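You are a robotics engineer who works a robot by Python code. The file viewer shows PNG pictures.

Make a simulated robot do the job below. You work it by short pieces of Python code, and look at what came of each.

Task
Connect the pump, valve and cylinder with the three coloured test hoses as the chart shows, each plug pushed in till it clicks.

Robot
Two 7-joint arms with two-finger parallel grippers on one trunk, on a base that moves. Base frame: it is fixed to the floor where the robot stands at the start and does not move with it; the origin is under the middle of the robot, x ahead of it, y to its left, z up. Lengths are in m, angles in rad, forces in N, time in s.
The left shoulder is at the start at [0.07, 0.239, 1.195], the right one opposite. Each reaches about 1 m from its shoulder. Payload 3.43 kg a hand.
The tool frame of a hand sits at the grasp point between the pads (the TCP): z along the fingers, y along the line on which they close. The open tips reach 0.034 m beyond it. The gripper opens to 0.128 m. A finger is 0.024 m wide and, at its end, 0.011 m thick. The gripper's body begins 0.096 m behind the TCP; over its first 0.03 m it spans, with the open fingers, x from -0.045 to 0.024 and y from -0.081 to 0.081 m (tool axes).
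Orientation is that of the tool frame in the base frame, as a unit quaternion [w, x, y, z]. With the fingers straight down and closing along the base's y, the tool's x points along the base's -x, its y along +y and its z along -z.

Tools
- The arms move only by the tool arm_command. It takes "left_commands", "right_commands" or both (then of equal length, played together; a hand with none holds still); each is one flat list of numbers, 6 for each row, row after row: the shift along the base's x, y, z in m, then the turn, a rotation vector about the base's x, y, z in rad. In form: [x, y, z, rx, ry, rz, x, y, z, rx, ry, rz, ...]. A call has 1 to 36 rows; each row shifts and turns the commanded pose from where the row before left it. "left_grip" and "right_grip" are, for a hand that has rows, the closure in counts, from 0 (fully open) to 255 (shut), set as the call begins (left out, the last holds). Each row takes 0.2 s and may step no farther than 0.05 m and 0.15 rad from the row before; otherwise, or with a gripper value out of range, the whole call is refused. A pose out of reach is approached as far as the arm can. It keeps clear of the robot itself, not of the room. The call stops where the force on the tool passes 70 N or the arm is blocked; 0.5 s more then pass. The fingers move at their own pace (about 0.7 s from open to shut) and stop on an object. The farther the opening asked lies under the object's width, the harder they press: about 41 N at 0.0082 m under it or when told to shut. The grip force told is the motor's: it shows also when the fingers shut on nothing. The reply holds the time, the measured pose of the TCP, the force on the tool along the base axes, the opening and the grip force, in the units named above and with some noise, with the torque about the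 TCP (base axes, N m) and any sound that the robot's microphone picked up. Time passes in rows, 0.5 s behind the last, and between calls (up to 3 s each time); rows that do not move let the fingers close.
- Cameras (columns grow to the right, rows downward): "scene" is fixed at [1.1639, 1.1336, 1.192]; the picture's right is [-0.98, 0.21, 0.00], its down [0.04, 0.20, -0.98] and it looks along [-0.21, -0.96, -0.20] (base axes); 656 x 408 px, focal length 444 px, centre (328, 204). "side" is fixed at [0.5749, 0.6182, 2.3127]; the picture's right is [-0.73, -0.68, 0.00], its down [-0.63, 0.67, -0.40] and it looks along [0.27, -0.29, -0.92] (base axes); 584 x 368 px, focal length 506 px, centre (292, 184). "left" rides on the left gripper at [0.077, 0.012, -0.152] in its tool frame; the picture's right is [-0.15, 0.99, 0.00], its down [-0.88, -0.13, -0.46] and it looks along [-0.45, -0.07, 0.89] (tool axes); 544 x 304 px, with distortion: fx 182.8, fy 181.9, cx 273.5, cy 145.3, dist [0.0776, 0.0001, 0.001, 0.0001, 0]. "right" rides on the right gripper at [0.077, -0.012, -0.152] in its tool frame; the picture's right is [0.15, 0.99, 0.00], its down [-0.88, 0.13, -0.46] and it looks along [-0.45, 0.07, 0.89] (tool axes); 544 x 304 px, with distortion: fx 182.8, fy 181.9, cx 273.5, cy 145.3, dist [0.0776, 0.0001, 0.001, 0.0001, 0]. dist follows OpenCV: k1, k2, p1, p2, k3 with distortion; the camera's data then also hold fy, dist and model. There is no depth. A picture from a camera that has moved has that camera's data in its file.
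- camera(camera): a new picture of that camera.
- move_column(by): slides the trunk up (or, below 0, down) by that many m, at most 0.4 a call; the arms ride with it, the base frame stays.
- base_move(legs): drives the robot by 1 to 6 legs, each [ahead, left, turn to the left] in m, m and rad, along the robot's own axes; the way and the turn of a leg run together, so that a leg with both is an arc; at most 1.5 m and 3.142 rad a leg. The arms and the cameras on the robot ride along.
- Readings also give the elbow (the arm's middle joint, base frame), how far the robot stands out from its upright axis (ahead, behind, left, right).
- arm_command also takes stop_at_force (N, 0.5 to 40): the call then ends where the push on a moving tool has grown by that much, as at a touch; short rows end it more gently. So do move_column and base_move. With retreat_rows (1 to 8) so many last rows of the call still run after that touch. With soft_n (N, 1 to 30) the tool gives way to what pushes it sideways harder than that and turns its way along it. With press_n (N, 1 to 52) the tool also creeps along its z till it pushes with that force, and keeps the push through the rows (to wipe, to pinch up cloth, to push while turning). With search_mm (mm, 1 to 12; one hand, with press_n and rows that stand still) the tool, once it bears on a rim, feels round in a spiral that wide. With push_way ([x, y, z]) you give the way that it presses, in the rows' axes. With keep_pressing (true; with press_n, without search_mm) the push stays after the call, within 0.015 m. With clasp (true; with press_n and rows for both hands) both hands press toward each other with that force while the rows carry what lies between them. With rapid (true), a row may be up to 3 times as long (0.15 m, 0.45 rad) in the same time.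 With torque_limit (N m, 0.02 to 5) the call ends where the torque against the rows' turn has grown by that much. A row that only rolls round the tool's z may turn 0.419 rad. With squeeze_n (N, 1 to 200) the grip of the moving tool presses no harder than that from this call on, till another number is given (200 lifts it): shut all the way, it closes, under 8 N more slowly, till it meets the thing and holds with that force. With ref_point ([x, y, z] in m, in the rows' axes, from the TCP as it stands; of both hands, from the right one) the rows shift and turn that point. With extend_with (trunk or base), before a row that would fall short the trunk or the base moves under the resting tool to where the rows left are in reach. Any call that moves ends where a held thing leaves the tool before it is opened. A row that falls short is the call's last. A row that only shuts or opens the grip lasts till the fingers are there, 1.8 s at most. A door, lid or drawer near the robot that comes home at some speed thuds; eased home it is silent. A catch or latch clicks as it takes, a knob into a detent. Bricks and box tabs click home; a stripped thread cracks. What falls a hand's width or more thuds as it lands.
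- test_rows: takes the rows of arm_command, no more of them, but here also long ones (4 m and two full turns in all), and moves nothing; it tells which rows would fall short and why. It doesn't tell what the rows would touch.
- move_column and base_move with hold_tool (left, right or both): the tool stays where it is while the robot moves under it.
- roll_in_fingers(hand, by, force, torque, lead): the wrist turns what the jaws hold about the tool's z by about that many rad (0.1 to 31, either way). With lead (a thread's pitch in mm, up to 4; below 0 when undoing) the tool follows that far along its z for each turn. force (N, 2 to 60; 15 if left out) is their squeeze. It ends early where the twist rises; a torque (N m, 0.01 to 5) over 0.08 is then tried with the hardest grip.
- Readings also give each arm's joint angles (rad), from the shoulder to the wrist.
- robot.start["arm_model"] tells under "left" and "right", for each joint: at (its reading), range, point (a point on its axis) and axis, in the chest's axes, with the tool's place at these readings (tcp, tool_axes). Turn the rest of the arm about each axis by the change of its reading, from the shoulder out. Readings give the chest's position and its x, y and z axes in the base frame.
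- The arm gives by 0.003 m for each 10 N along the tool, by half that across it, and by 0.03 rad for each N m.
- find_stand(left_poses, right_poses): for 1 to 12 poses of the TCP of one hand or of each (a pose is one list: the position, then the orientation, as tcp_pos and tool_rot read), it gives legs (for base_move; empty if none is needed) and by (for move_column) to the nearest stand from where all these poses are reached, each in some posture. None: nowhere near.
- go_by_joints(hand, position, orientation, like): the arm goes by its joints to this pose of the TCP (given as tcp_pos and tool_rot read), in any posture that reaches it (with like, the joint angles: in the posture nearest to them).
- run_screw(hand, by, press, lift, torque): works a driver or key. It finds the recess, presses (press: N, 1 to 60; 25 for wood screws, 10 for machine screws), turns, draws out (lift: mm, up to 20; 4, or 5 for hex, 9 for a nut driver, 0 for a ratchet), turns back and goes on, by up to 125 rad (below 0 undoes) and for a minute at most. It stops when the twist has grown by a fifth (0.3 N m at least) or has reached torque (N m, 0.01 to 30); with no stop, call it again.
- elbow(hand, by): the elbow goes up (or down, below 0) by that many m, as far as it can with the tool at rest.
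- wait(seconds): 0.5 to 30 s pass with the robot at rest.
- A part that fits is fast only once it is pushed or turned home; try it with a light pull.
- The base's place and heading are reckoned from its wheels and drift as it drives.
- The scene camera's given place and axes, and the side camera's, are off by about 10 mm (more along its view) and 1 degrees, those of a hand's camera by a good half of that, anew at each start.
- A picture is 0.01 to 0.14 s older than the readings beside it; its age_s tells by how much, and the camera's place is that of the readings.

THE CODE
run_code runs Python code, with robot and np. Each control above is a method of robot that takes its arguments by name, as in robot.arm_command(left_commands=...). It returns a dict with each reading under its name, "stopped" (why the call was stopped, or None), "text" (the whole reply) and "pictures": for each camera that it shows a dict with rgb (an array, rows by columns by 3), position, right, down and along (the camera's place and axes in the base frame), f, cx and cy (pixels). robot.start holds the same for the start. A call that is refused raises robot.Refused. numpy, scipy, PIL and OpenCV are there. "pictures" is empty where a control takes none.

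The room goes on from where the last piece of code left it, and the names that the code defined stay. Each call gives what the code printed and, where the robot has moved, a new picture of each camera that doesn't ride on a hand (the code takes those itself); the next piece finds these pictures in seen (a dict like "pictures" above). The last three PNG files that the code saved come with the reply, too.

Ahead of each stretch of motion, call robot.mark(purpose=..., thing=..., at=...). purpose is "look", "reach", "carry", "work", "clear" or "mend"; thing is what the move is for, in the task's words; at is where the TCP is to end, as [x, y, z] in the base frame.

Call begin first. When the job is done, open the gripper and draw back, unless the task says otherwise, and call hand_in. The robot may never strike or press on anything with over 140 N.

Request:
begin()

```text
The code runs in /workdir/runs/start0.
t: 0.0
left_tcp_pos: [0.4952, 0.4298, 1.0774]
left_tool_rot: [0.0, 0.0, 1.0, 0.001]
left_wrist_force: [0.1, 0.0, -0.2]
left_wrist_torque: [0.01, -0.03, 0.02]
left_gripper_width: 0.1279
left_grip_force: 0.0
left_joint angles: [-0.422, 2.215, 0.325, 1.99, 2.058, -1.196, 0.567]
left_elbow: [0.2062, 0.5756, 1.426]
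right_tcp_pos: [0.5118, -0.102, 1.0163]
right_tool_rot: [0.001, 0.001, 1.0, -0.001]
right_wrist_force: [0.8, -0.6, 0.3]
right_wrist_torque: [0.01, 0.02, 0.04]
right_gripper_width: 0.1281
right_grip_force: 0.0
right_joint angles: [1.609, 0.543, -1.449, 2.039, -1.478, 1.682, -1.637]
right_elbow: [0.4515, -0.4331, 1.2127]
trunk travel left (down, up): [-0.675, 0.265]
robot x, y, heading: [0.0018, 0.002, 0.001]
stands out: [0.557, 0.299, 0.665, 0.501]
chest position: [0.0046, 0.0016, 1.1939]
chest axes: [[1.0, 0.0, -0.0037], [0.0, 1.0, -0.001], [0.0037, 0.001, 1.0]]
at 0 s; pictures: scene, side
```

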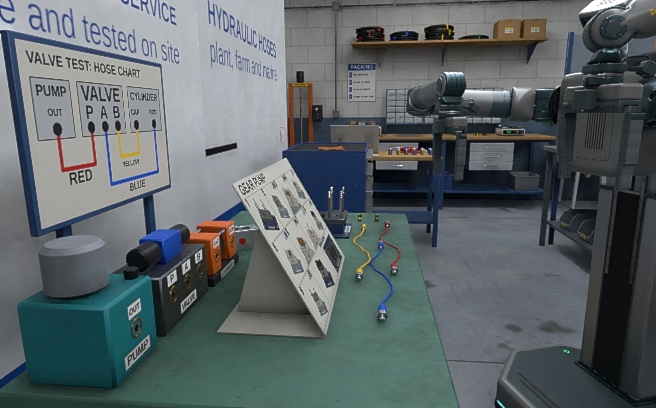

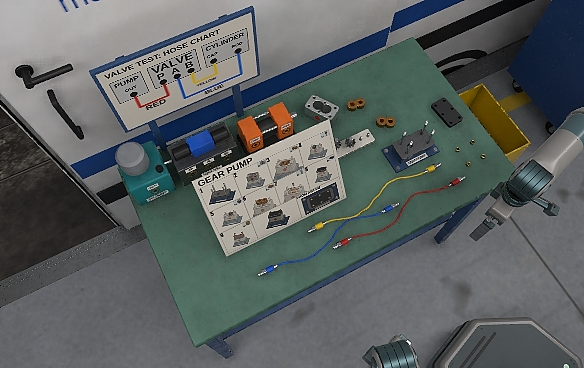

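```python
from PIL import Image
import cv2, json
print(robot.start.keys())
print(json.dumps(robot.start['arm_model'],default=lambda o: np.array(o).tolist())[:3000])
P={}
for c in ['scene','side','left','right']:
    r=robot.camera(camera=c)
    P[c]=r['pictures'][c]
    print(c,{k:v for k,v in P[c].items() if k!='rgb'})
def save(im,name,s=2,box=None):
    I=Image.fromarray(im)
    if box: I=I.crop(box)
    I=I.resize((int(I.width*s),int(I.height*s)),Image.LANCZOS); I.save(name)
save(P['scene']['rgb'],'scene.png',2.5)
save(P['side']['rgb'],'side.png',3)
save(np.vstack([P['left']['rgb'],P['right']['rgb']]),'hands.png',2)
```

```text
dict_keys(['stopped', 'text', 't', 'left_tcp_pos', 'left_tool_rot', 'left_wrist_force', 'left_wrist_torque', 'left_gripper_width', 'left_grip_force', 'left_joint angles', 'left_elbow', 'right_tcp_pos', 'right_tool_rot', 'right_wrist_force', 'right_wrist_torque', 'right_gripper_width', 'right_grip_force', 'right_joint angles', 'right_elbow', 'trunk travel left (down, up)', 'robot x, y, heading', 'stands out', 'chest position', 'chest axes', 'pictures', 'arm_model'])
{"left": {"at": [-0.42167, 2.21552, 0.32428, 1.98915, 2.05844, -1.19485, 0.56776], "range": [[-1.15192, 2.96706], [-0.40143, 2.56563], [-2.56563, 2.56563], [0.03491, 2.51327], [-2.86234, 2.86234], [-2.00713, 2.00713], [-3.00197, 3.00197]], "point": [[0.0656, 0.1621, 0.0008], [0.0656, 0.2382, 0.0008], [0.097, 0.3409, 0.0715], [0.2018, 0.5742, 0.2315], [0.3067, 0.5417, 0.2068], [0.4868, 0.4274, 0.1239], [0.4872, 0.4274, 0.0689]], "axis": [[0.0, -1.0, -0.001], [0.9139, 0.0004, -0.4059], [-0.244, -0.7987, -0.55], [-0.0163, 0.5705, -0.8212], [-0.7869, 0.4993, 0.3625], [-0.5373, -0.8434, -0.0047], [-0.0067, -0.0013, 1.0]], "slides": [false, false, false, false, false, false, false], "tcp":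 [0.4884, 0.4277, -0.1121], "tool_axes": [[-1.0, -0.0005, -0.0067], [-0.0005, 1.0, 0.0013], [0.0067, 0.0013, -1.0]]}, "right": {"at": [1.60989, 0.54245, -1.44862, 2.03907, -1.47917, 1.68215, -1.63694], "range": [[-1.15192, 2.96706], [-0.40143, 2.56563], [-2.56563, 2.56563], [0.03491, 2.51327], [-2.86234, 2.86234], [-2.00713, 2.00713], [-3.00197, 3.00197]], "point": [[0.0656, -0.1645, 0.0004], [0.0656, -0.2406, 0.0004], [0.1756, -0.307, 0.005], [0.4488, -0.4341, 0.0205], [0.4882, -0.3298, 0.0358], [0.5033, -0.1029, 0.0616], [0.5037, -0.1028, 0.0066]], "axis": [[0.0, -1.0, -0.001], [0.0427, 0.001, -0.9991], [0.8557, -0.5162, 0.036], [-0.1052, -0.1053, 0.9889], [0.066, 0.9914, 0.1126], [-0.9977, 0.0671, -0.0064], [0.0064, 0.001, -1.0]], "slides": [false, false, false, false, false, false, false], "tcp": [0.5049, -0.1026, -0.1744], "tool_axes": [[-1.0, 0.001, -0.0064], [0.001, 1.0, 0.001], [0.0064, 0.001, -1.0]]}}
scene {'position': array([1.1639, 1.1336, 1.192 ]), 'right': array([-0.9771,  0.2127,  0.    ]), 'down': array([ 0.043 ,  0.1974, -0.9794]), 'along': array([-0.2083, -0.957 , -0.202 ]), 'f': 444.1, 'cx': 328.0, 'cy': 204.0, 'age_s': 0.022}
side {'position': array([0.5749, 0.6182, 2.3127]), 'right': array([-0.7314, -0.6819,  0.    ]), 'down': array([-0.6254,  0.6709, -0.3985]), 'along': array([ 0.2718, -0.2915, -0.9172]), 'f': 505.5, 'cx': 292.0, 'cy': 184.0, 'age_s': 0.037}
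left {'position': array([0.4196, 0.4405, 1.2296]), 'right': array([ 0.1465,  0.9892, -0.    ]), 'down': array([ 0.8804, -0.1303,  0.456 ]), 'along': array([ 0.4511, -0.0668, -0.89  ]), 'f': 182.8, 'cx': 273.5, 'cy': 145.3, 'fy': 181.9, 'dist': array([0.0776, 0.0001, 0.001 , 0.0001, 0.    ]), 'model': 'radial', 'age_s': 0.025}
right {'position': array([ 0.4362, -0.1115,  1.1681]), 'right': array([-0.1454,  0.9894,  0.    ]), 'down': array([0.8816, 0.1296, 0.4539]), 'along': array([ 0.4491,  0.0661, -0.8911]), 'f': 182.8, 'cx': 273.5, 'cy': 145.3, 'fy': 181.9, 'dist': array([0.0776, 0.0001, 0.001 , 0.0001, 0.    ]), 'model': 'radial', 'age_s': 0.051}
at 0 s; pictures: scene.png, side.png, hands.png
```

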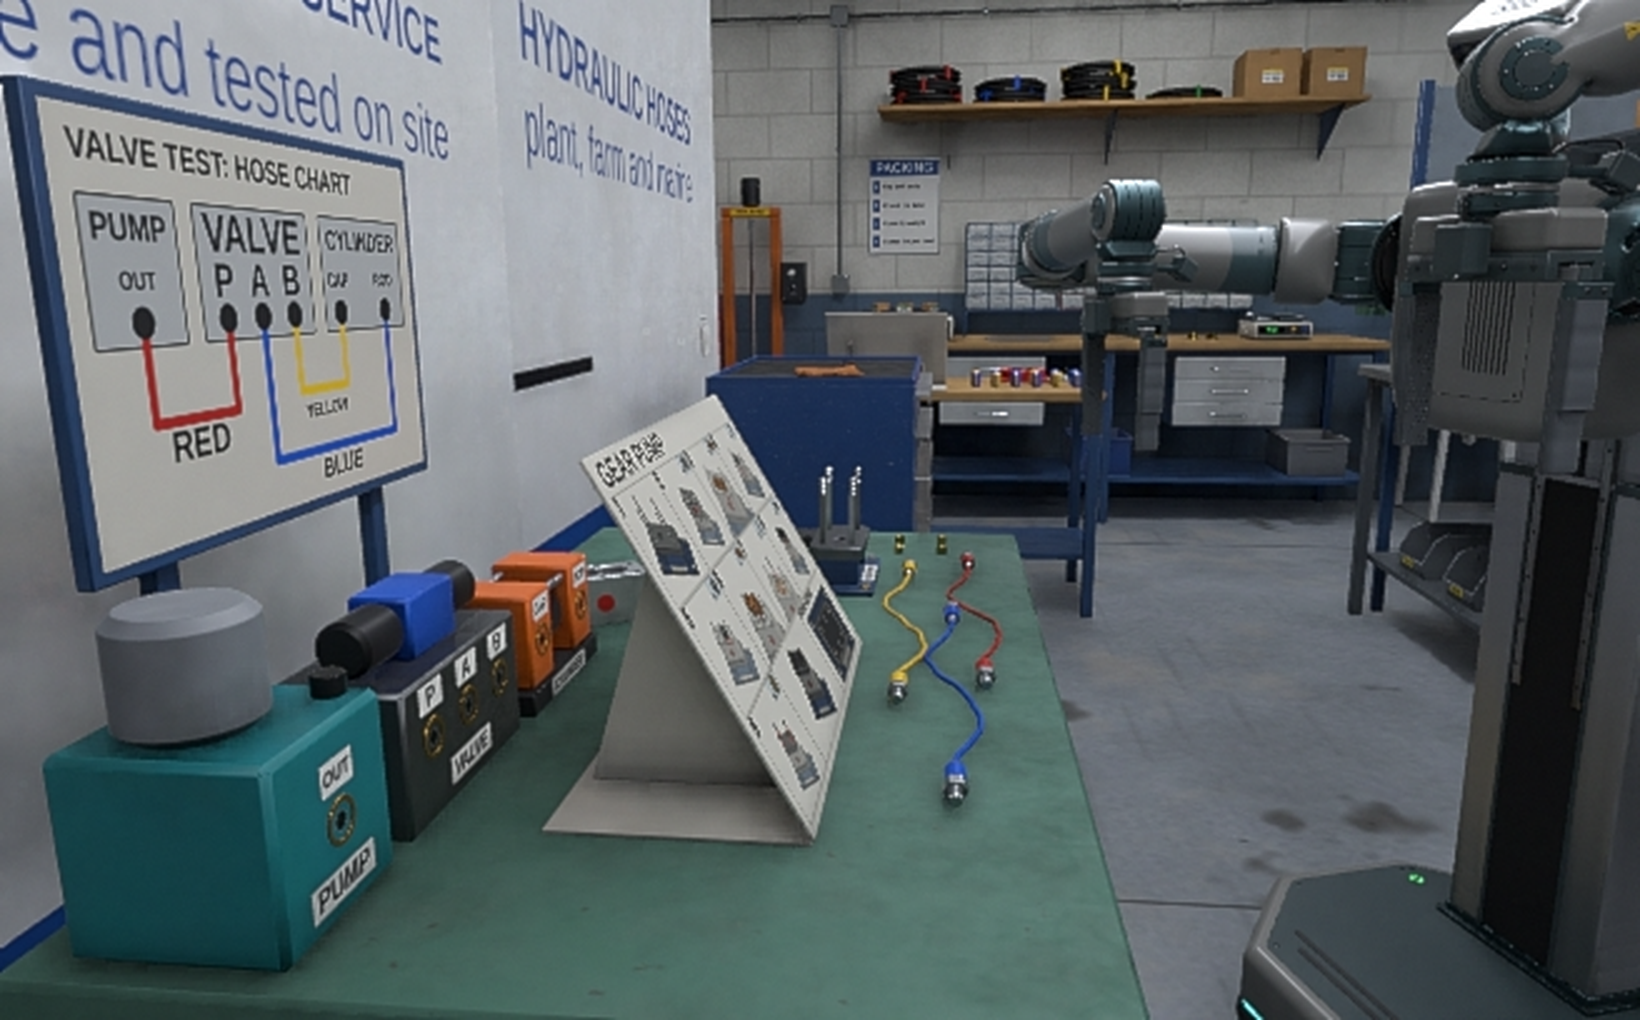

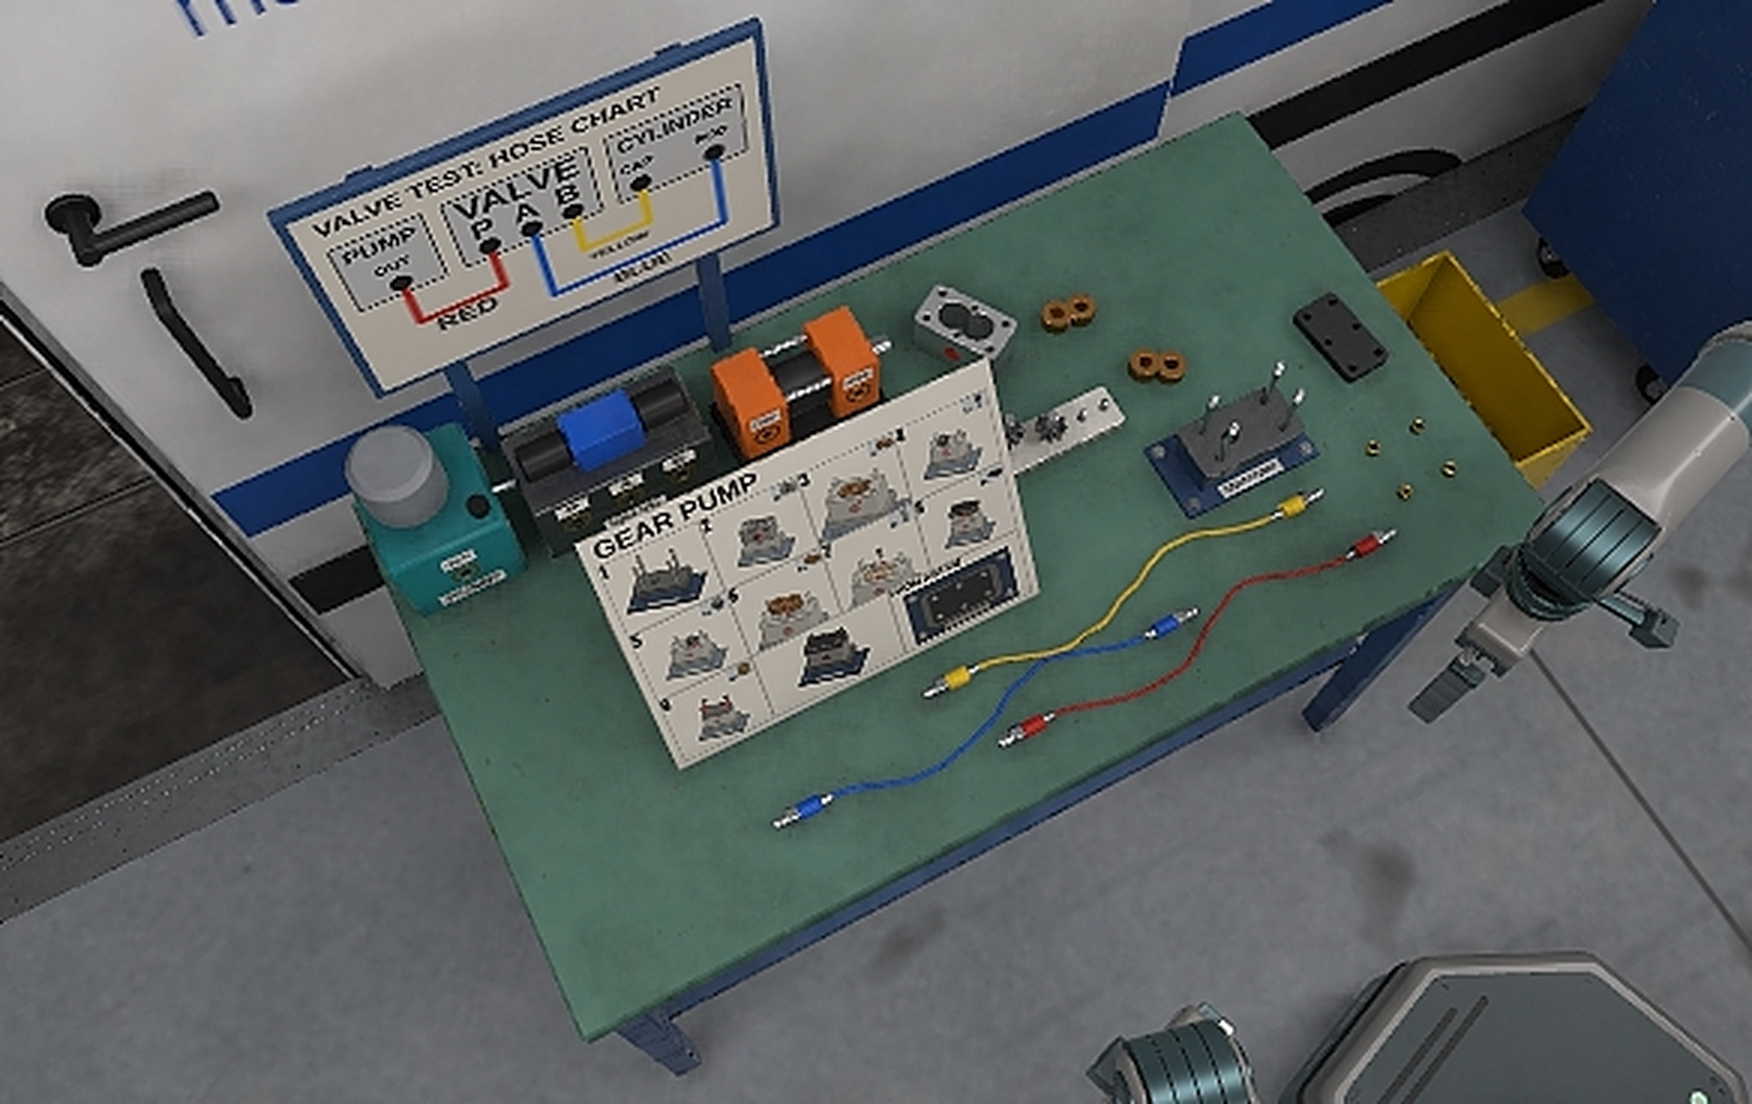

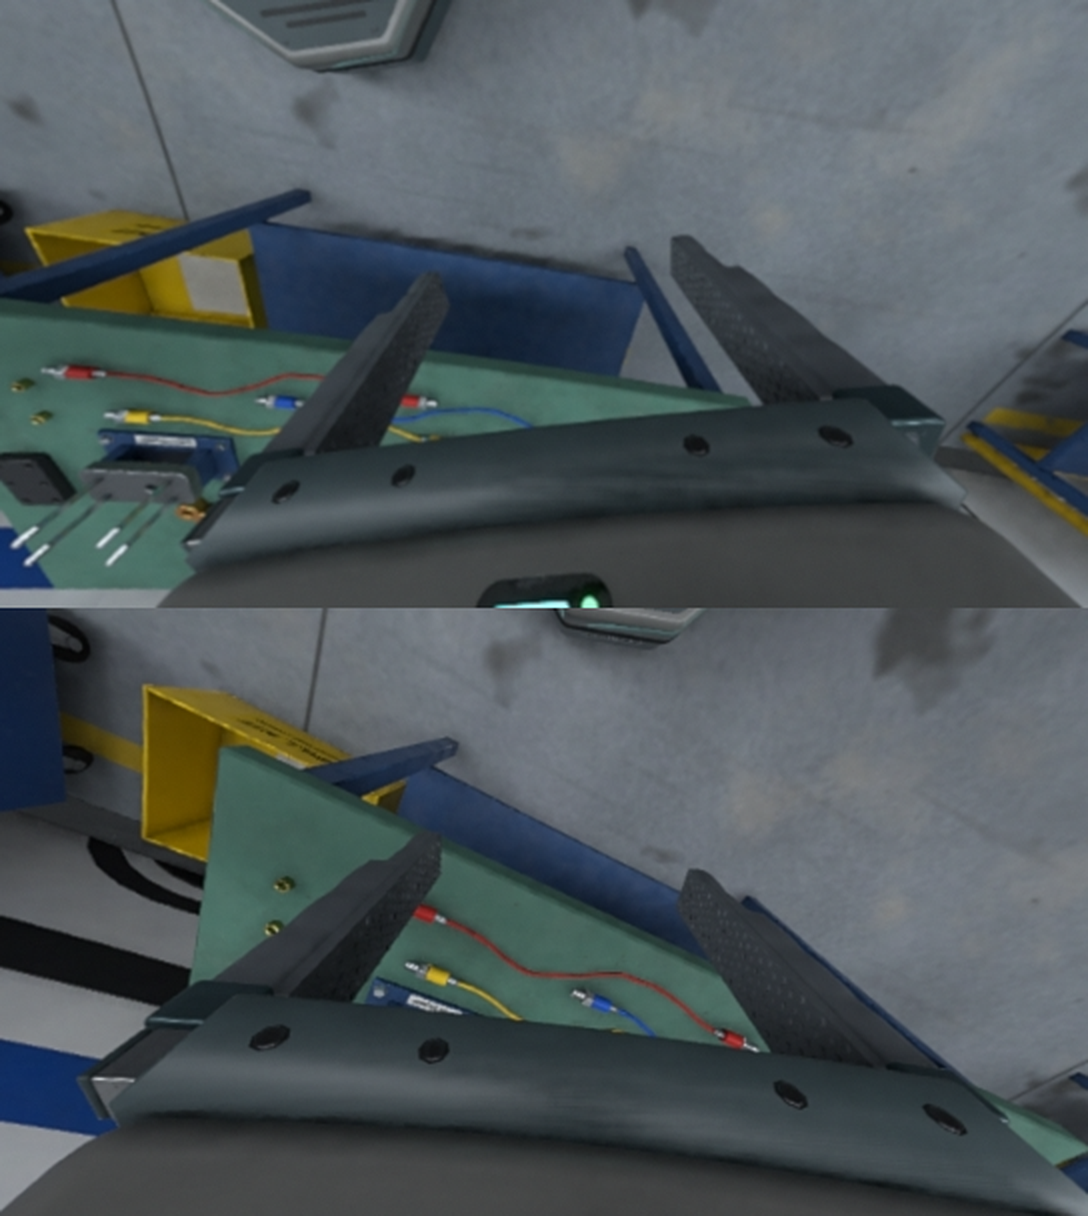

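```python
from PIL import ImageDraw
from scipy.spatial.transform import Rotation as Rot
from scipy.optimize import least_squares
def proj(cam,X):
    X=np.atleast_2d(np.array(X,float)); d=X-np.array(cam['position'])
    z=d@np.array(cam['along']); x=d@np.array(cam['right'])/z; y=d@np.array(cam['down'])/z
    if 'dist' in cam:
        k1,k2,p1,p2,k3=cam['dist']; r2=x*x+y*y; f=1+k1*r2+k2*r2**2+k3*r2**3
        x,y=x*f+2*p1*x*y+p2*(r2+2*x*x), y*f+p1*(r2+2*y*y)+2*p2*x*y
    return np.stack([cam['cx']+cam['f']*x,cam['cy']+cam.get('fy',cam['f'])*y],-1).squeeze()
def ray(cam,uv):
    x=(uv[0]-cam['cx'])/cam['f']; y=(uv[1]-cam['cy'])/cam.get('fy',cam['f'])
    if 'dist' in cam:
        k1,k2,p1,p2,k3=cam['dist']; x0,y0=x,y
        for i in range(40):
            r2=x*x+y*y; f=1+k1*r2+k2*r2**2+k3*r2**3
            x=(x0-(2*p1*x*y+p2*(r2+2*x*x)))/f; y=(y0-(p1*(r2+2*y*y)+2*p2*x*y))/f
    d=np.array(cam['along'])+x*np.array(cam['right'])+y*np.array(cam['down'])
    return np.array(cam['position'],float),d/np.linalg.norm(d)
def onz(cam,uv,z):
    o,d=ray(cam,uv); return o+d*(z-o[2])/d[2]
def tri(obs):
    A=np.zeros((3,3));b=np.zeros(3)
    for c,uv in obs:
        o,d=ray(c,uv); M=np.eye(3)-np.outer(d,d); A+=M; b+=M@o
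    X=np.linalg.solve(A,b)
    return X,[np.round(proj(c,X)-np.array(uv),1) for c,uv in obs]
def zoom(im,box,s,name=None,step=10,marks=None):
    x0,y0,x1,y1=box
    I=Image.fromarray(im).crop(box).resize((int((x1-x0)*s),int((y1-y0)*s)),Image.BICUBIC)
    D=ImageDraw.Draw(I)
    # pixel centre convention: pixel i centre at coordinate i
    for x in range((x0//step+1)*step,x1,step):
        X=(x-x0+0.5)*s; D.line([X,0,X,8],fill=(255,255,0)); D.text((X+2,8),str(x),fill=(255,255,0))
    for y in range((y0//step+1)*step,y1,step):
        Y=(y-y0+0.5)*s; D.line([0,Y,8,Y],fill=(255,255,0)); D.text((10,Y-4),str(y),fill=(255,255,0))
    if marks is not None:
        for m in np.atleast_2d(marks):
            X=(m[0]-x0+0.5)*s;Y=(m[1]-y0+0.5)*s
            D.line([X-5,Y,X+5,Y],fill=(255,0,255));D.line([X,Y-5,X,Y+5],fill=(255,0,255))
    if name: I.save(name)
    return I
def avg(c,n=6):
    L=[robot.camera(camera=c)['pictures'][c] for i in range(n)]
    o=dict(L[-1]); o['rgb']=np.mean([l['rgb'].astype(float) for l in L],0).round().astype(np.uint8); return o
P0={c:avg(c) for c in ['scene','side','left','right']}
zoom(P0['scene']['rgb'],(100,200,260,390),7,'a.png')
zoom(P0['side']['rgb'],(110,90,310,220),8,'b.png')
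zoom(P0['scene']['rgb'],(310,180,440,340),8,'c.png')
```

```text
at 0 s; pictures: a.png, b.png, c.png
```

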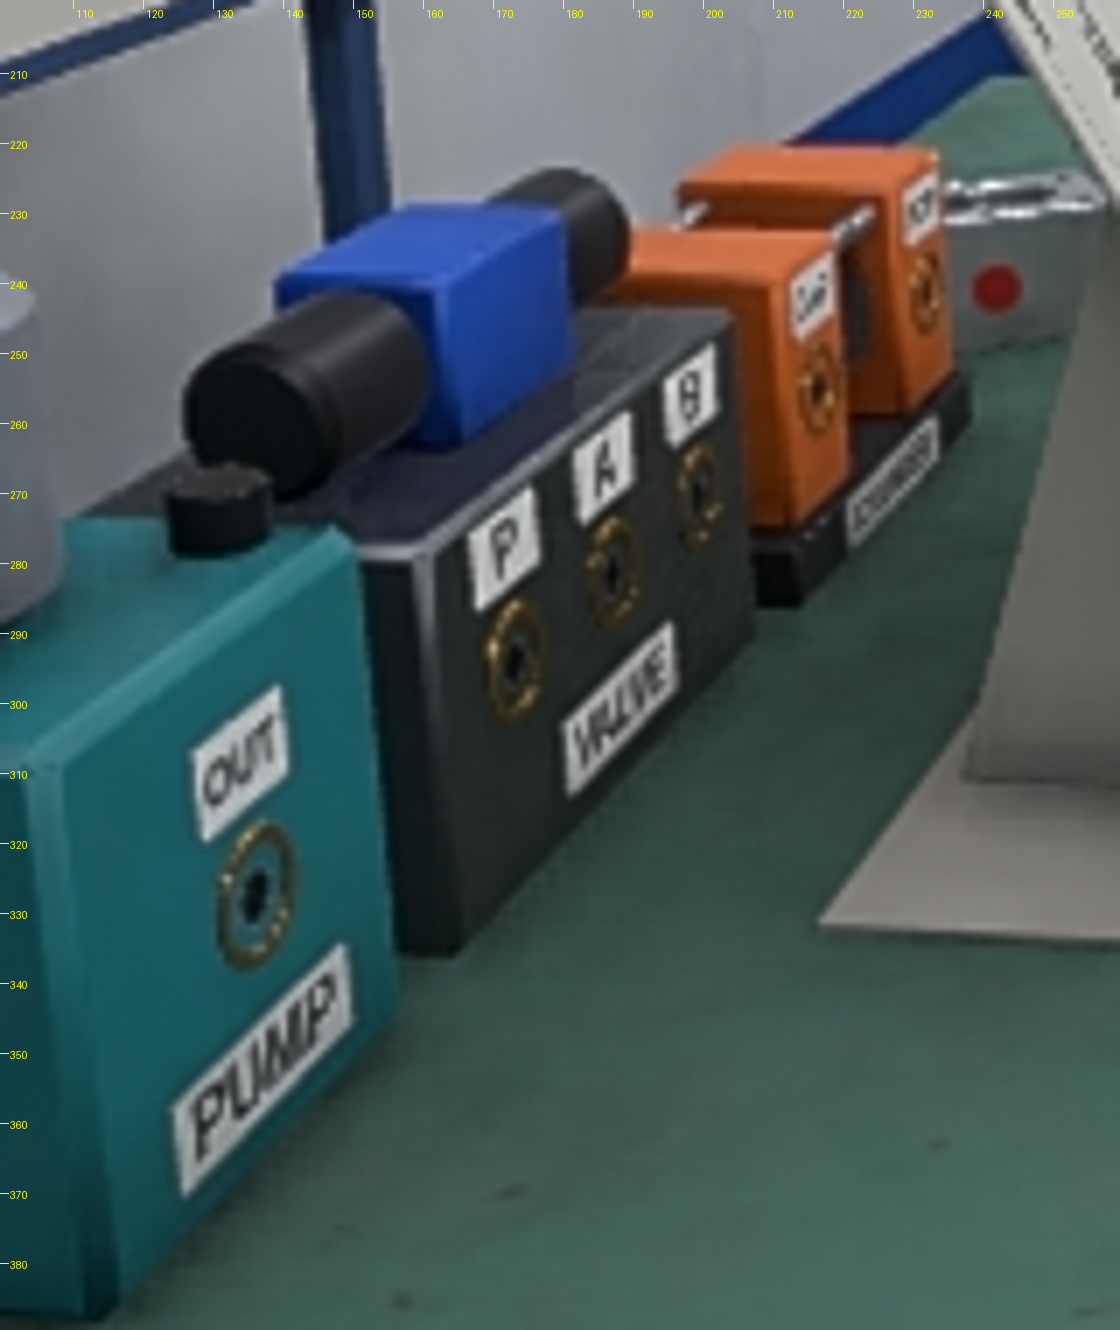

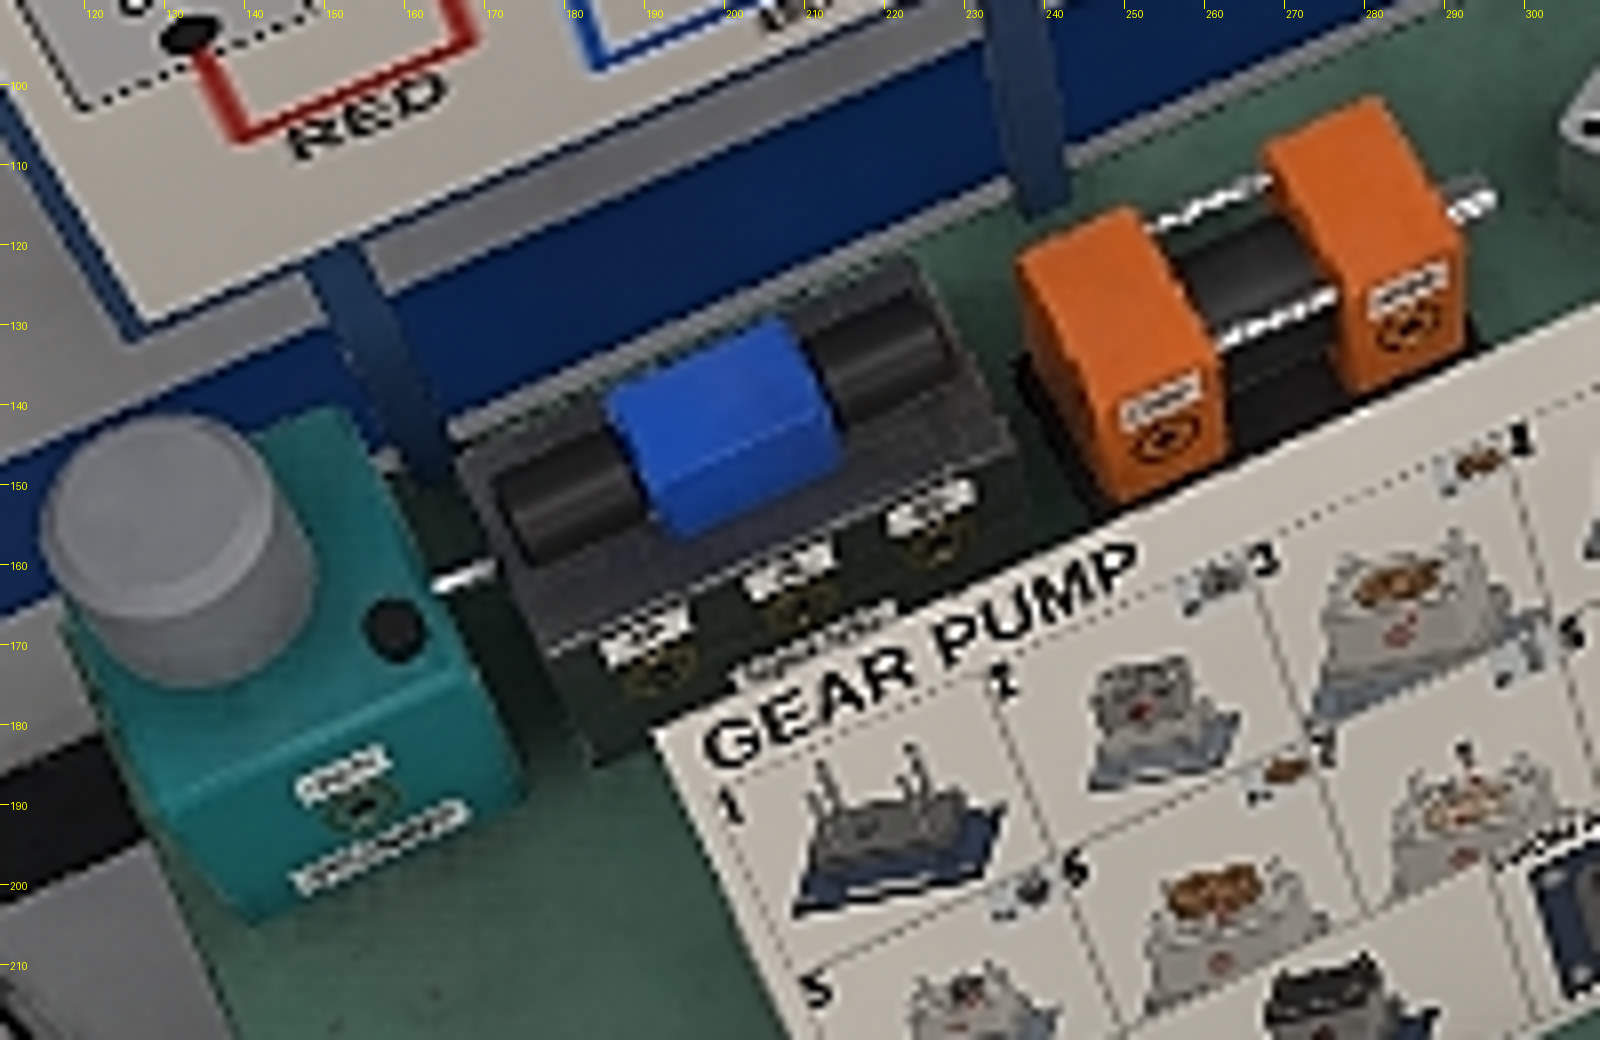

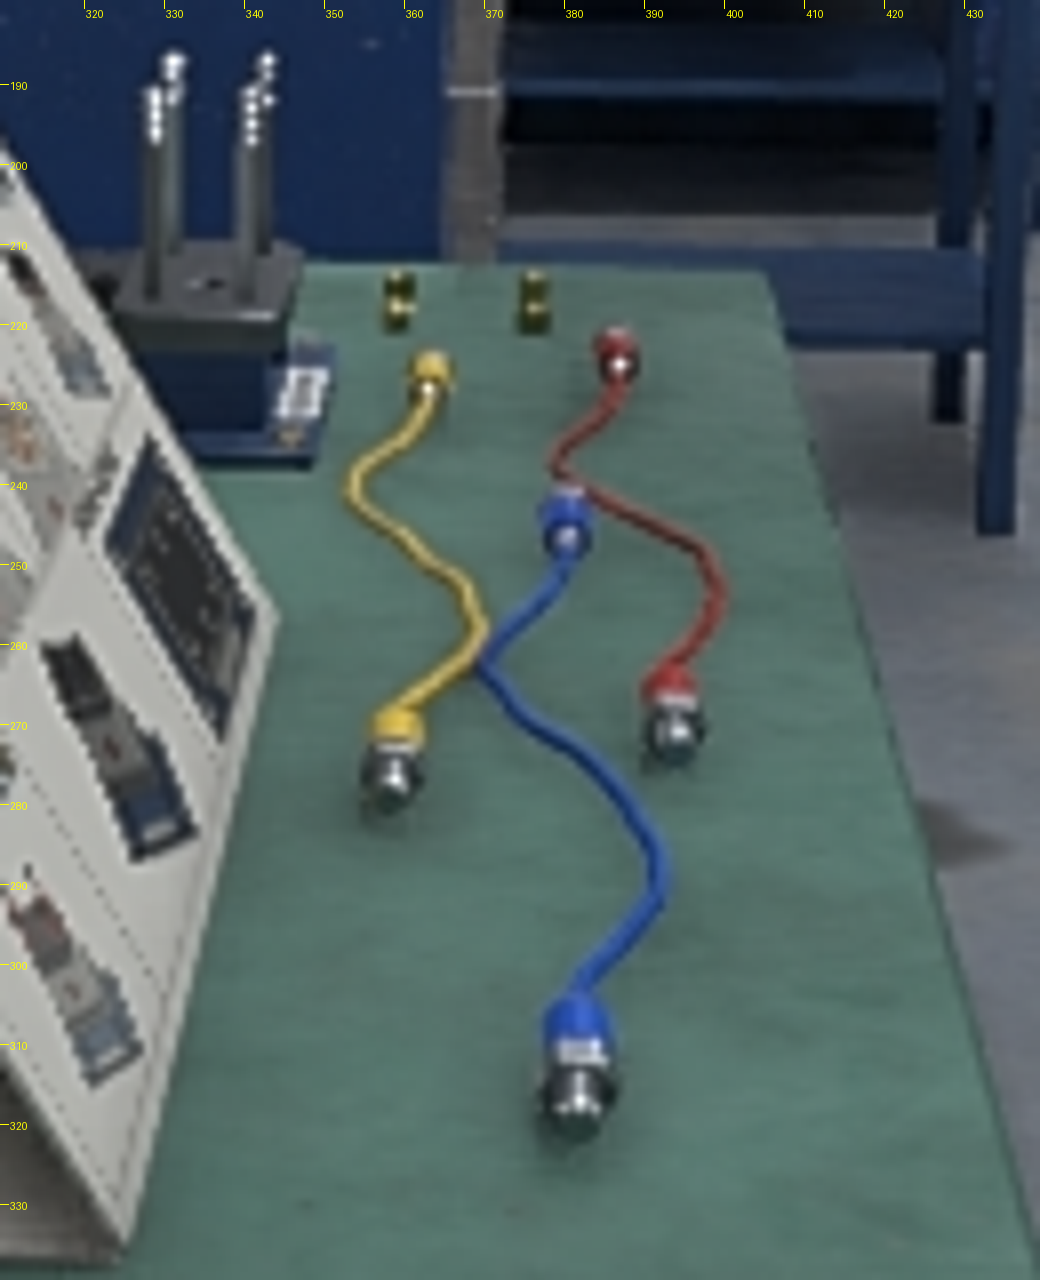

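```python
zoom(P0['side']['rgb'],(210,130,520,300),5.5,'a.png')
zoom(P0['left']['rgb'],(0,160,300,300),5.5,'b.png')
zoom(P0['right']['rgb'],(80,55,400,240),5.5,'c.png')
```

```text
at 0 s; pictures: a.png, b.png, c.png
```

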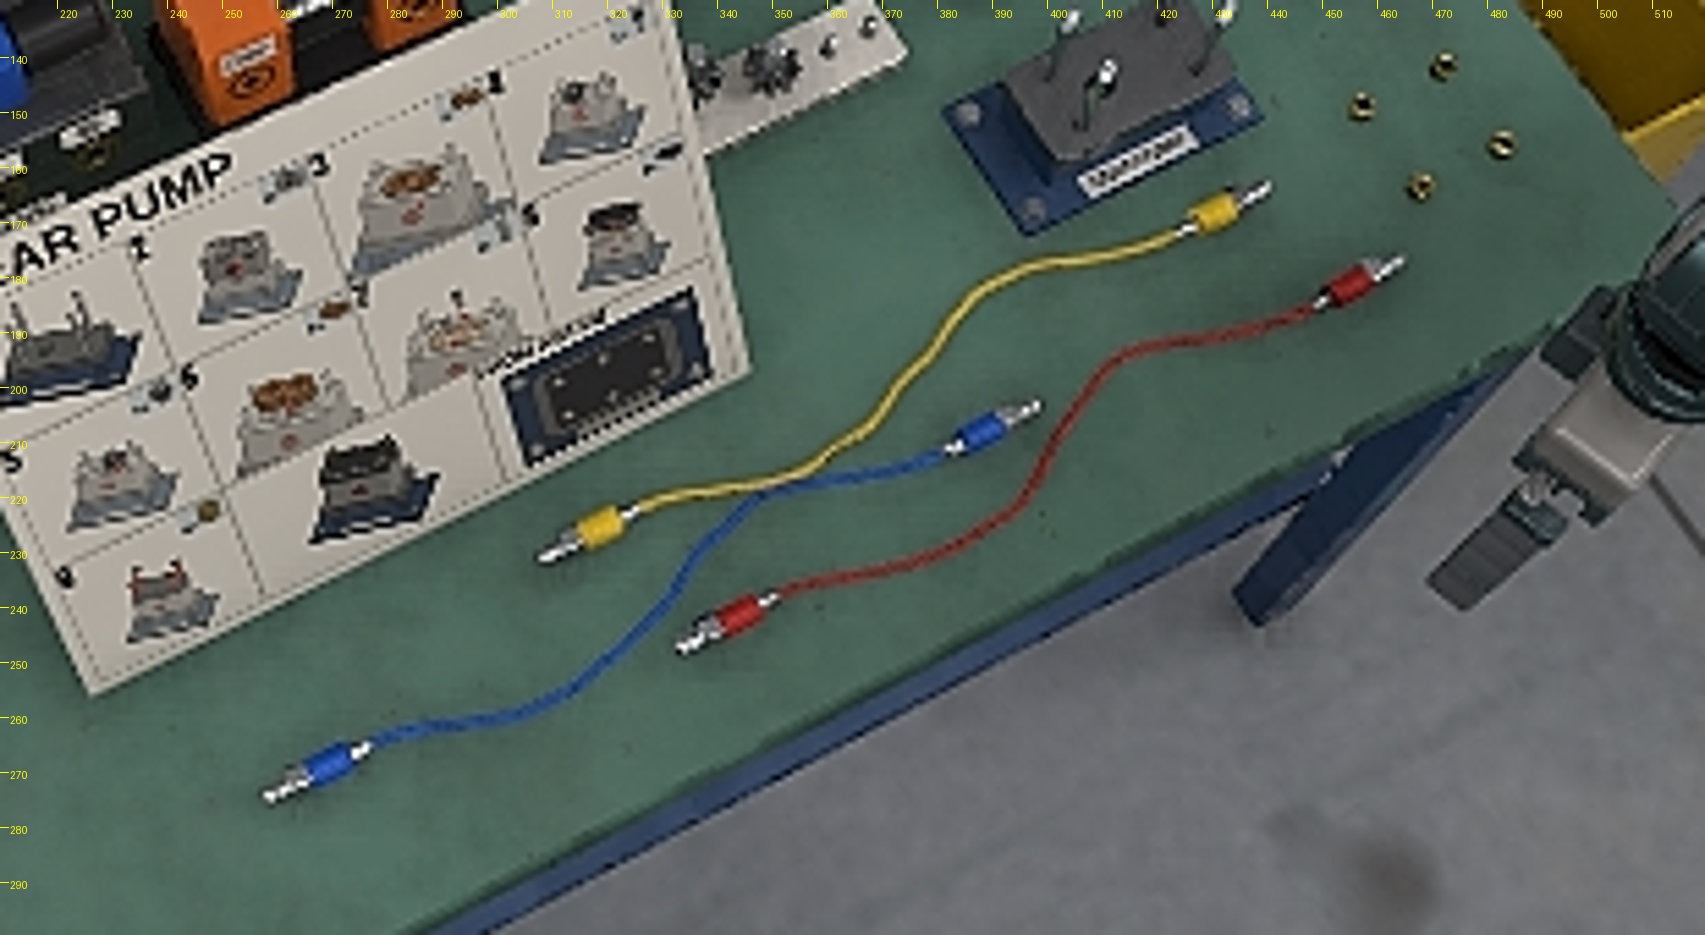

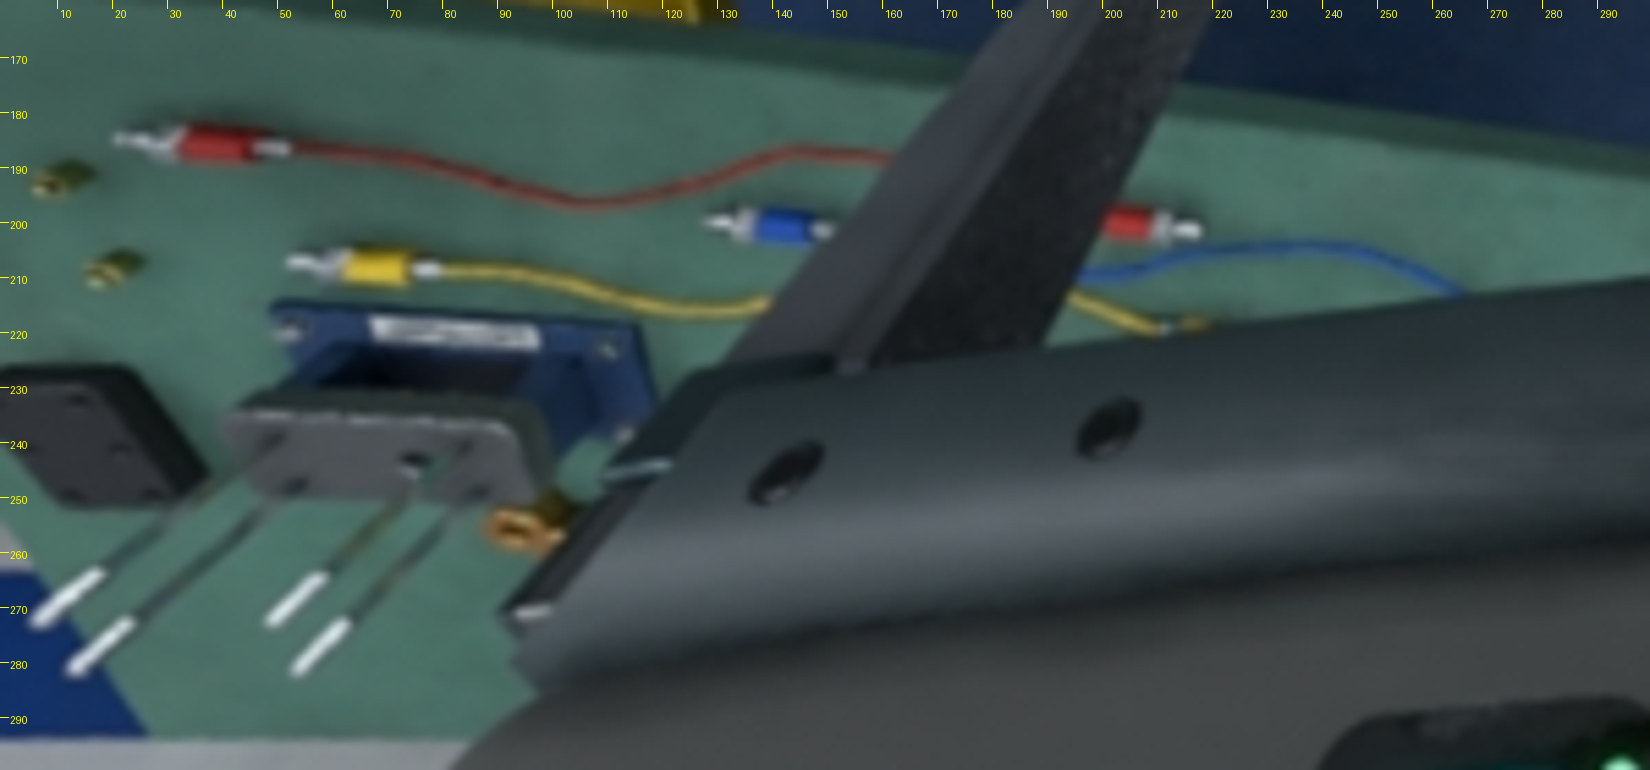

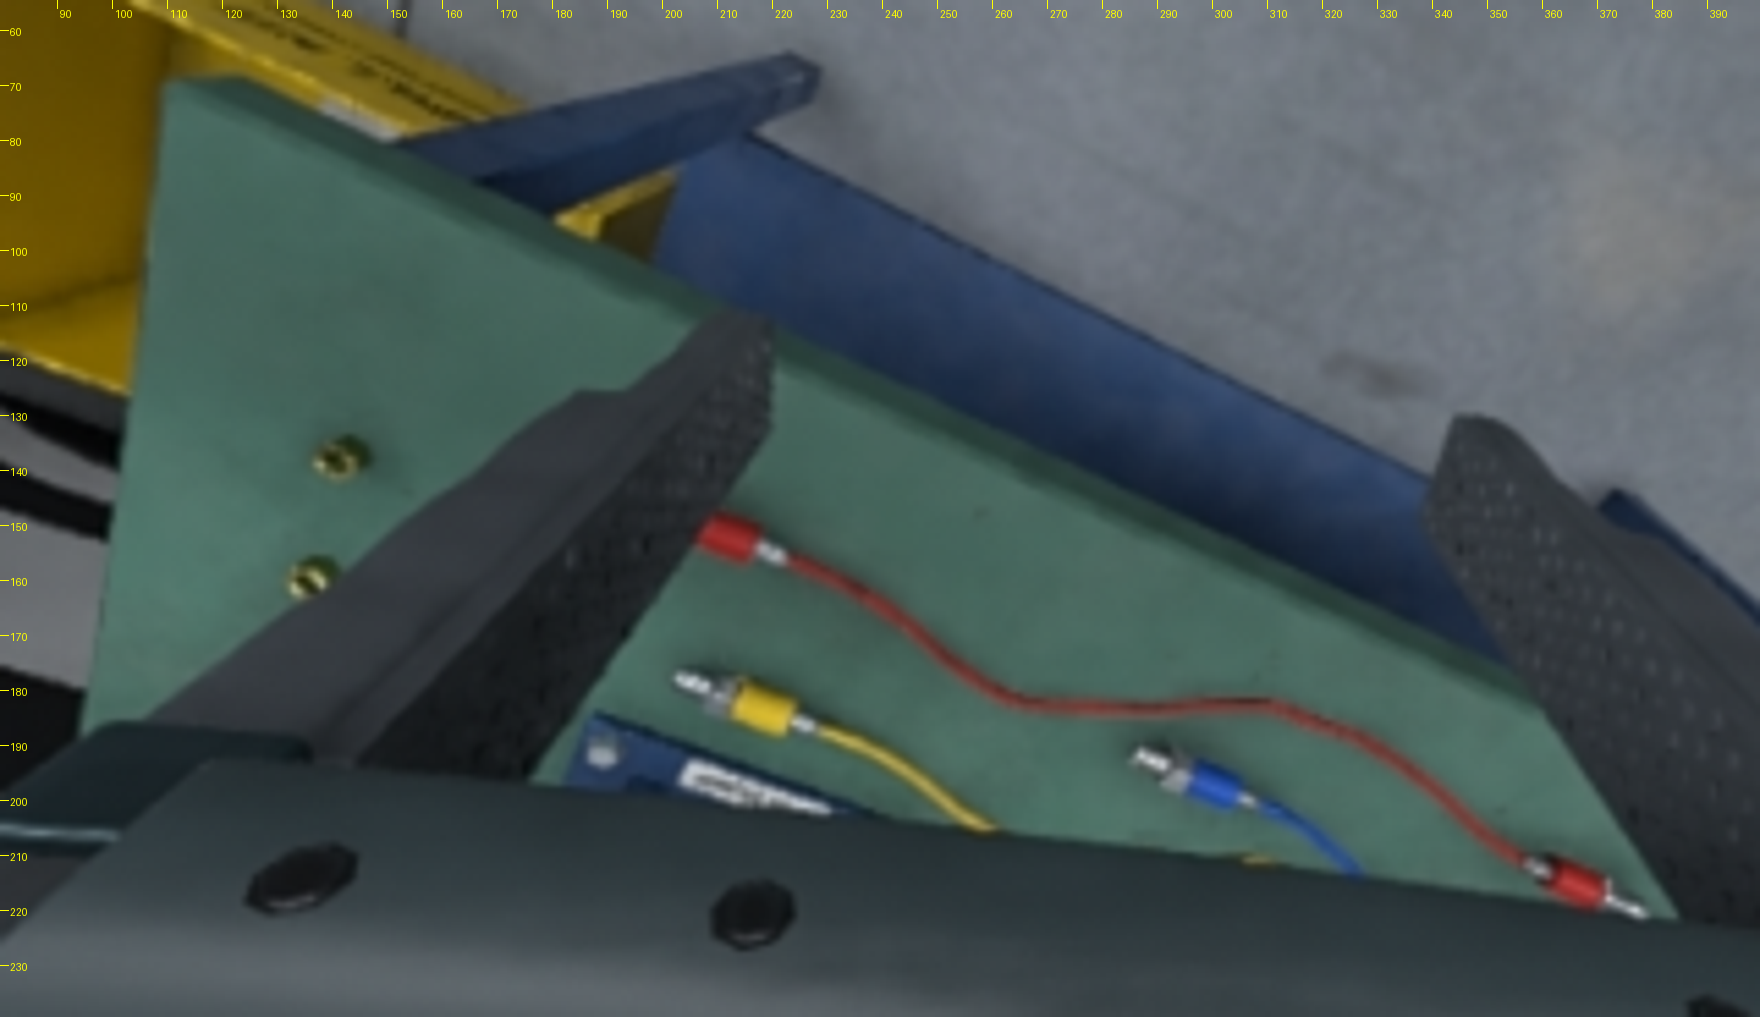

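```python
obs={
'OUT':{'scene':(136.1,327.4),'side':(154.8,190.3)},
'P':{'scene':(173.1,293.8),'side':(192.0,173.6)},
'A':{'scene':(187.1,281.2),'side':(209.9,165.1)},
'B':{'scene':(199.2,270.2),'side':(227.0,157.3)},
'CAP':{'scene':(216.4,254.9),'side':(255.1,144.3)},
'ROD':{'scene':(231.8,240.9),'side':(285.5,130.1)},
'pcap':{'scene':(130.6,268.8),'side':(158.8,168)},
'vBL':{'scene':(164.5,335.9),'side':(183.9,185.5)},
'cTL':{'scene':(231.5,182.7),'side':(190.8,181)},
'cTR':{'scene':(285.9,157.9),'side':(329.5,118.5)},
'cBL':{'scene':(324.8,337.3),'side':(225.9,256)},
'cBR':{'scene':(344.3,256),'side':(345.9,196.8)},
'tBR':{'scene':(240.9,210.2),'side':(412.8,36.8)},
'tFR':{'scene':(405.1,213.3),'right':(109.5,70)},
'N1':{'scene':(359.3,215.1),'side':(471.9,141.5),'right':(136,159.6)},
'N2':{'scene':(359.3,218.9),'side':(457.1,148.6),'left':(20,208.2)},
'N3':{'scene':(376.3,215.1),'side':(482.8,156),'right':(141.3,137.8)},
'N4':{'scene':(376.3,219),'side':(467.9,163.3),'left':(10.4,192.2)},
'SBL':{'scene':(328.6,191),'side':(404.2,132.8),'left':(53.5,281.3)},
'SBR':{'scene':(331.3,186.6),'side':(425.8,122.2),'left':(12.6,281.3)},
'SFL':{'scene':(340.8,191),'side':(410.5,142.2),'left':(49,272.6)},
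'SFR':{'scene':(342.9,186.8),'side':(432.5,131.2),'left':(6,272.6)},
'yR':{'scene':(363.4,225.7),'side':(430.4,167.8),'left':(68,208.4),'right':(218.4,183)},
'rR':{'scene':(386.5,223),'side':(455,181.3),'left':(38.5,186.3),'right':(211.5,152.2)},
'bR':{'scene':(380.3,244.7),'side':(388,207.5),'left':(141.9,200.9),'right':(300,197)},
'rL':{'scene':(393.2,266),'side':(344.2,241.3),'left':(203.8,200),'right':(366.4,215.2)},
'yL':{'scene':(359,271.3),'side':(318.7,225.3)},
'bL':{'scene':(381.7,308.5),'side':(269.3,268.5)},
}
def adj(cam,p):
    c=dict(cam); R=Rot.from_rotvec(p[3:6]).as_matrix()
    c['position']=np.array(cam['position'])+p[:3]
    for k in ['right','down','along']: c[k]=R@np.array(cam[k])
    return c
cn=['scene','side','left','right']; names=list(obs)
X0=np.array([tri([(P0[c],uv) for c,uv in obs[n].items()])[0] for n in names])
def res(v):
    cams={c:adj(P0[c],v[6*i:6*i+6]) for i,c in enumerate(cn)}
    X=v[24:].reshape(-1,3); r=[]
    for n,x in zip(names,X):
        for c,uv in obs[n].items(): r+=list((proj(cams[c],x)-np.array(uv))/0.6)
    for i,c in enumerate(cn):
        k=1 if i<2 else 0.55
        r+=list(v[6*i:6*i+3]/(0.008*k))+list(v[6*i+3:6*i+6]/(0.012*k))
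    d=dict(zip(names,X))
    zs=np.array([d[k][2] for k in ['yR','rR','bR','rL','yL','bL']]); r+=list((zs-zs.mean())/0.001)
    zs=np.array([d[k][2] for k in ['vBL','cBL','cBR','tBR','tFR']]); r+=list((zs-zs.mean())/0.003)
    r+=[(d['cTL'][2]-d['cTR'][2])/0.001,(d['P'][2]-d['B'][2])/0.001]
    return np.array(r)
s=least_squares(res,np.r_[np.zeros(24),X0.ravel()])
print(np.round(s.x[:24].reshape(4,6),4), np.sqrt(np.mean(s.fun**2)))
C0={c:adj(P0[c],s.x[6*i:6*i+6]) for i,c in enumerate(cn)}
W=dict(zip(names,s.x[24:].reshape(-1,3)))
for n in names: print(n,np.round(W[n],4),[ (c,np.round(proj(C0[c],W[n])-np.array(uv),1).tolist()) for c,uv in obs[n].items()])
```

```text
[[-0.0053  0.0025 -0.0092  0.001  -0.0081 -0.0076]
 [ 0.0018 -0.0057 -0.0043  0.0018 -0.0036  0.0103]
 [-0.003   0.0042  0.0064 -0.0094  0.0031 -0.0078]
 [ 0.004  -0.0033 -0.0023 -0.0069 -0.0024 -0.0009]] 0.45778750358804143
OUT [1.3076 0.469  0.8656] [('scene', [-0.1, -0.0]), ('side', [0.1, 0.1])]
P [1.2669 0.3513 0.8662] [('scene', [0.0, 0.1]), ('side', [-0.0, -0.1])]
A [1.2478 0.2925 0.8657] [('scene', [-0.0, -0.0]), ('side', [0.0, 0.0])]
B [1.2284 0.2364 0.8662] [('scene', [0.0, -0.1]), ('side', [-0.0, 0.0])]
CAP [1.1962 0.1417 0.8659] [('scene', [-0.1, -0.0]), ('side', [0.1, 0.1])]
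ROD [1.1609 0.0367 0.8661] [('scene', [-0.2, -0.1]), ('side', [0.1, 0.2])]
pcap [1.3171 0.4213 0.9425] [('scene', [0.1, 0.1]), ('side', [-0.2, -0.2])]
vBL [1.282  0.3872 0.8055] [('scene', [-0.1, -0.1]), ('side', [0.2, 0.2])]
cTL [1.1554 0.4048 1.0693] [('scene', [-0.0, 0.4]), ('side', [0.1, -0.1])]
cTR [1.0148 0.0048 1.0686] [('scene', [-0.1, -0.8]), ('side', [0.0, 0.2])]
cBL [1.0135 0.455  0.8046] [('scene', [-0.0, -0.1]), ('side', [-0.0, 0.1])]
cBR [0.8746 0.0565 0.8086] [('scene', [-0.2, 0.3]), ('side', [0.2, 0.2])]
tBR [ 1.1193 -0.5989  0.8049] [('scene', [0.3, -0.0]), ('side', [-0.2, -0.2])]
tFR [ 0.5184 -0.3954  0.8043] [('scene', [-0.2, -0.4]), ('right', [0.1, -0.1])]
N1 [ 0.7007 -0.3852  0.8091] [('scene', [-0.0, -0.0]), ('side', [0.1, -0.1]), ('right', [0.1, -0.0])]
N2 [ 0.7202 -0.3264  0.8095] [('scene', [-0.5, 0.1]), ('side', [-0.2, 0.5]), ('left', [-0.3, -0.1])]
N3 [ 0.6428 -0.3641  0.8108] [('scene', [-0.1, -0.1]), ('side', [0.0, -0.1]), ('right', [0.1, -0.1])]
N4 [ 0.6634 -0.3061  0.8104] [('scene', [-0.3, 0.1]), ('side', [-0.6, 0.3]), ('left', [-0.4, -0.3])]
SBL [ 0.8599 -0.1802  0.9408] [('scene', [0.5, 0.2]), ('side', [0.1, -0.5]), ('left', [0.2, 0.2])]
SBR [ 0.8341 -0.2553  0.9413] [('scene', [0.4, 0.2]), ('side', [0.1, -0.3]), ('left', [0.1, 0.2])]
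SFL [ 0.8248 -0.1671  0.9415] [('scene', [0.4, 0.2]), ('side', [0.2, -0.4]), ('left', [0.2, 0.2])]
SFR [ 0.7992 -0.243   0.9419] [('scene', [0.1, -0.1]), ('side', [0.1, -0.2]), ('left', [0.1, -0.0])]
yR [ 0.7403 -0.207   0.8147] [('scene', [-0.1, 0.5]), ('side', [0.1, 0.4]), ('left', [-0.3, -0.3]), ('right', [-0.1, 0.7])]
rR [ 0.6547 -0.2233  0.8153] [('scene', [-0.0, 0.2]), ('side', [-0.1, 0.0]), ('left', [0.2, -0.3]), ('right', [-0.3, 0.0])]
bR [ 0.7533 -0.0045  0.8143] [('scene', [-0.1, -0.4]), ('side', [0.0, 0.3]), ('left', [-0.1, 0.1]), ('right', [0.1, 0.2])]
rL [0.7816 0.173  0.815 ] [('scene', [0.2, -0.3]), ('side', [-0.0, -0.3]), ('left', [0.5, 0.3]), ('right', [-0.2, -0.5])]
yL [0.8731 0.1891 0.8148] [('scene', [0.1, -0.0]), ('side', [-0.1, -0.1])]
bL [0.8887 0.3921 0.8149] [('scene', [0.1, 0.1]), ('side', [-0.1, -0.2])]
at 0 s; pictures: none, as the robot has not moved
```

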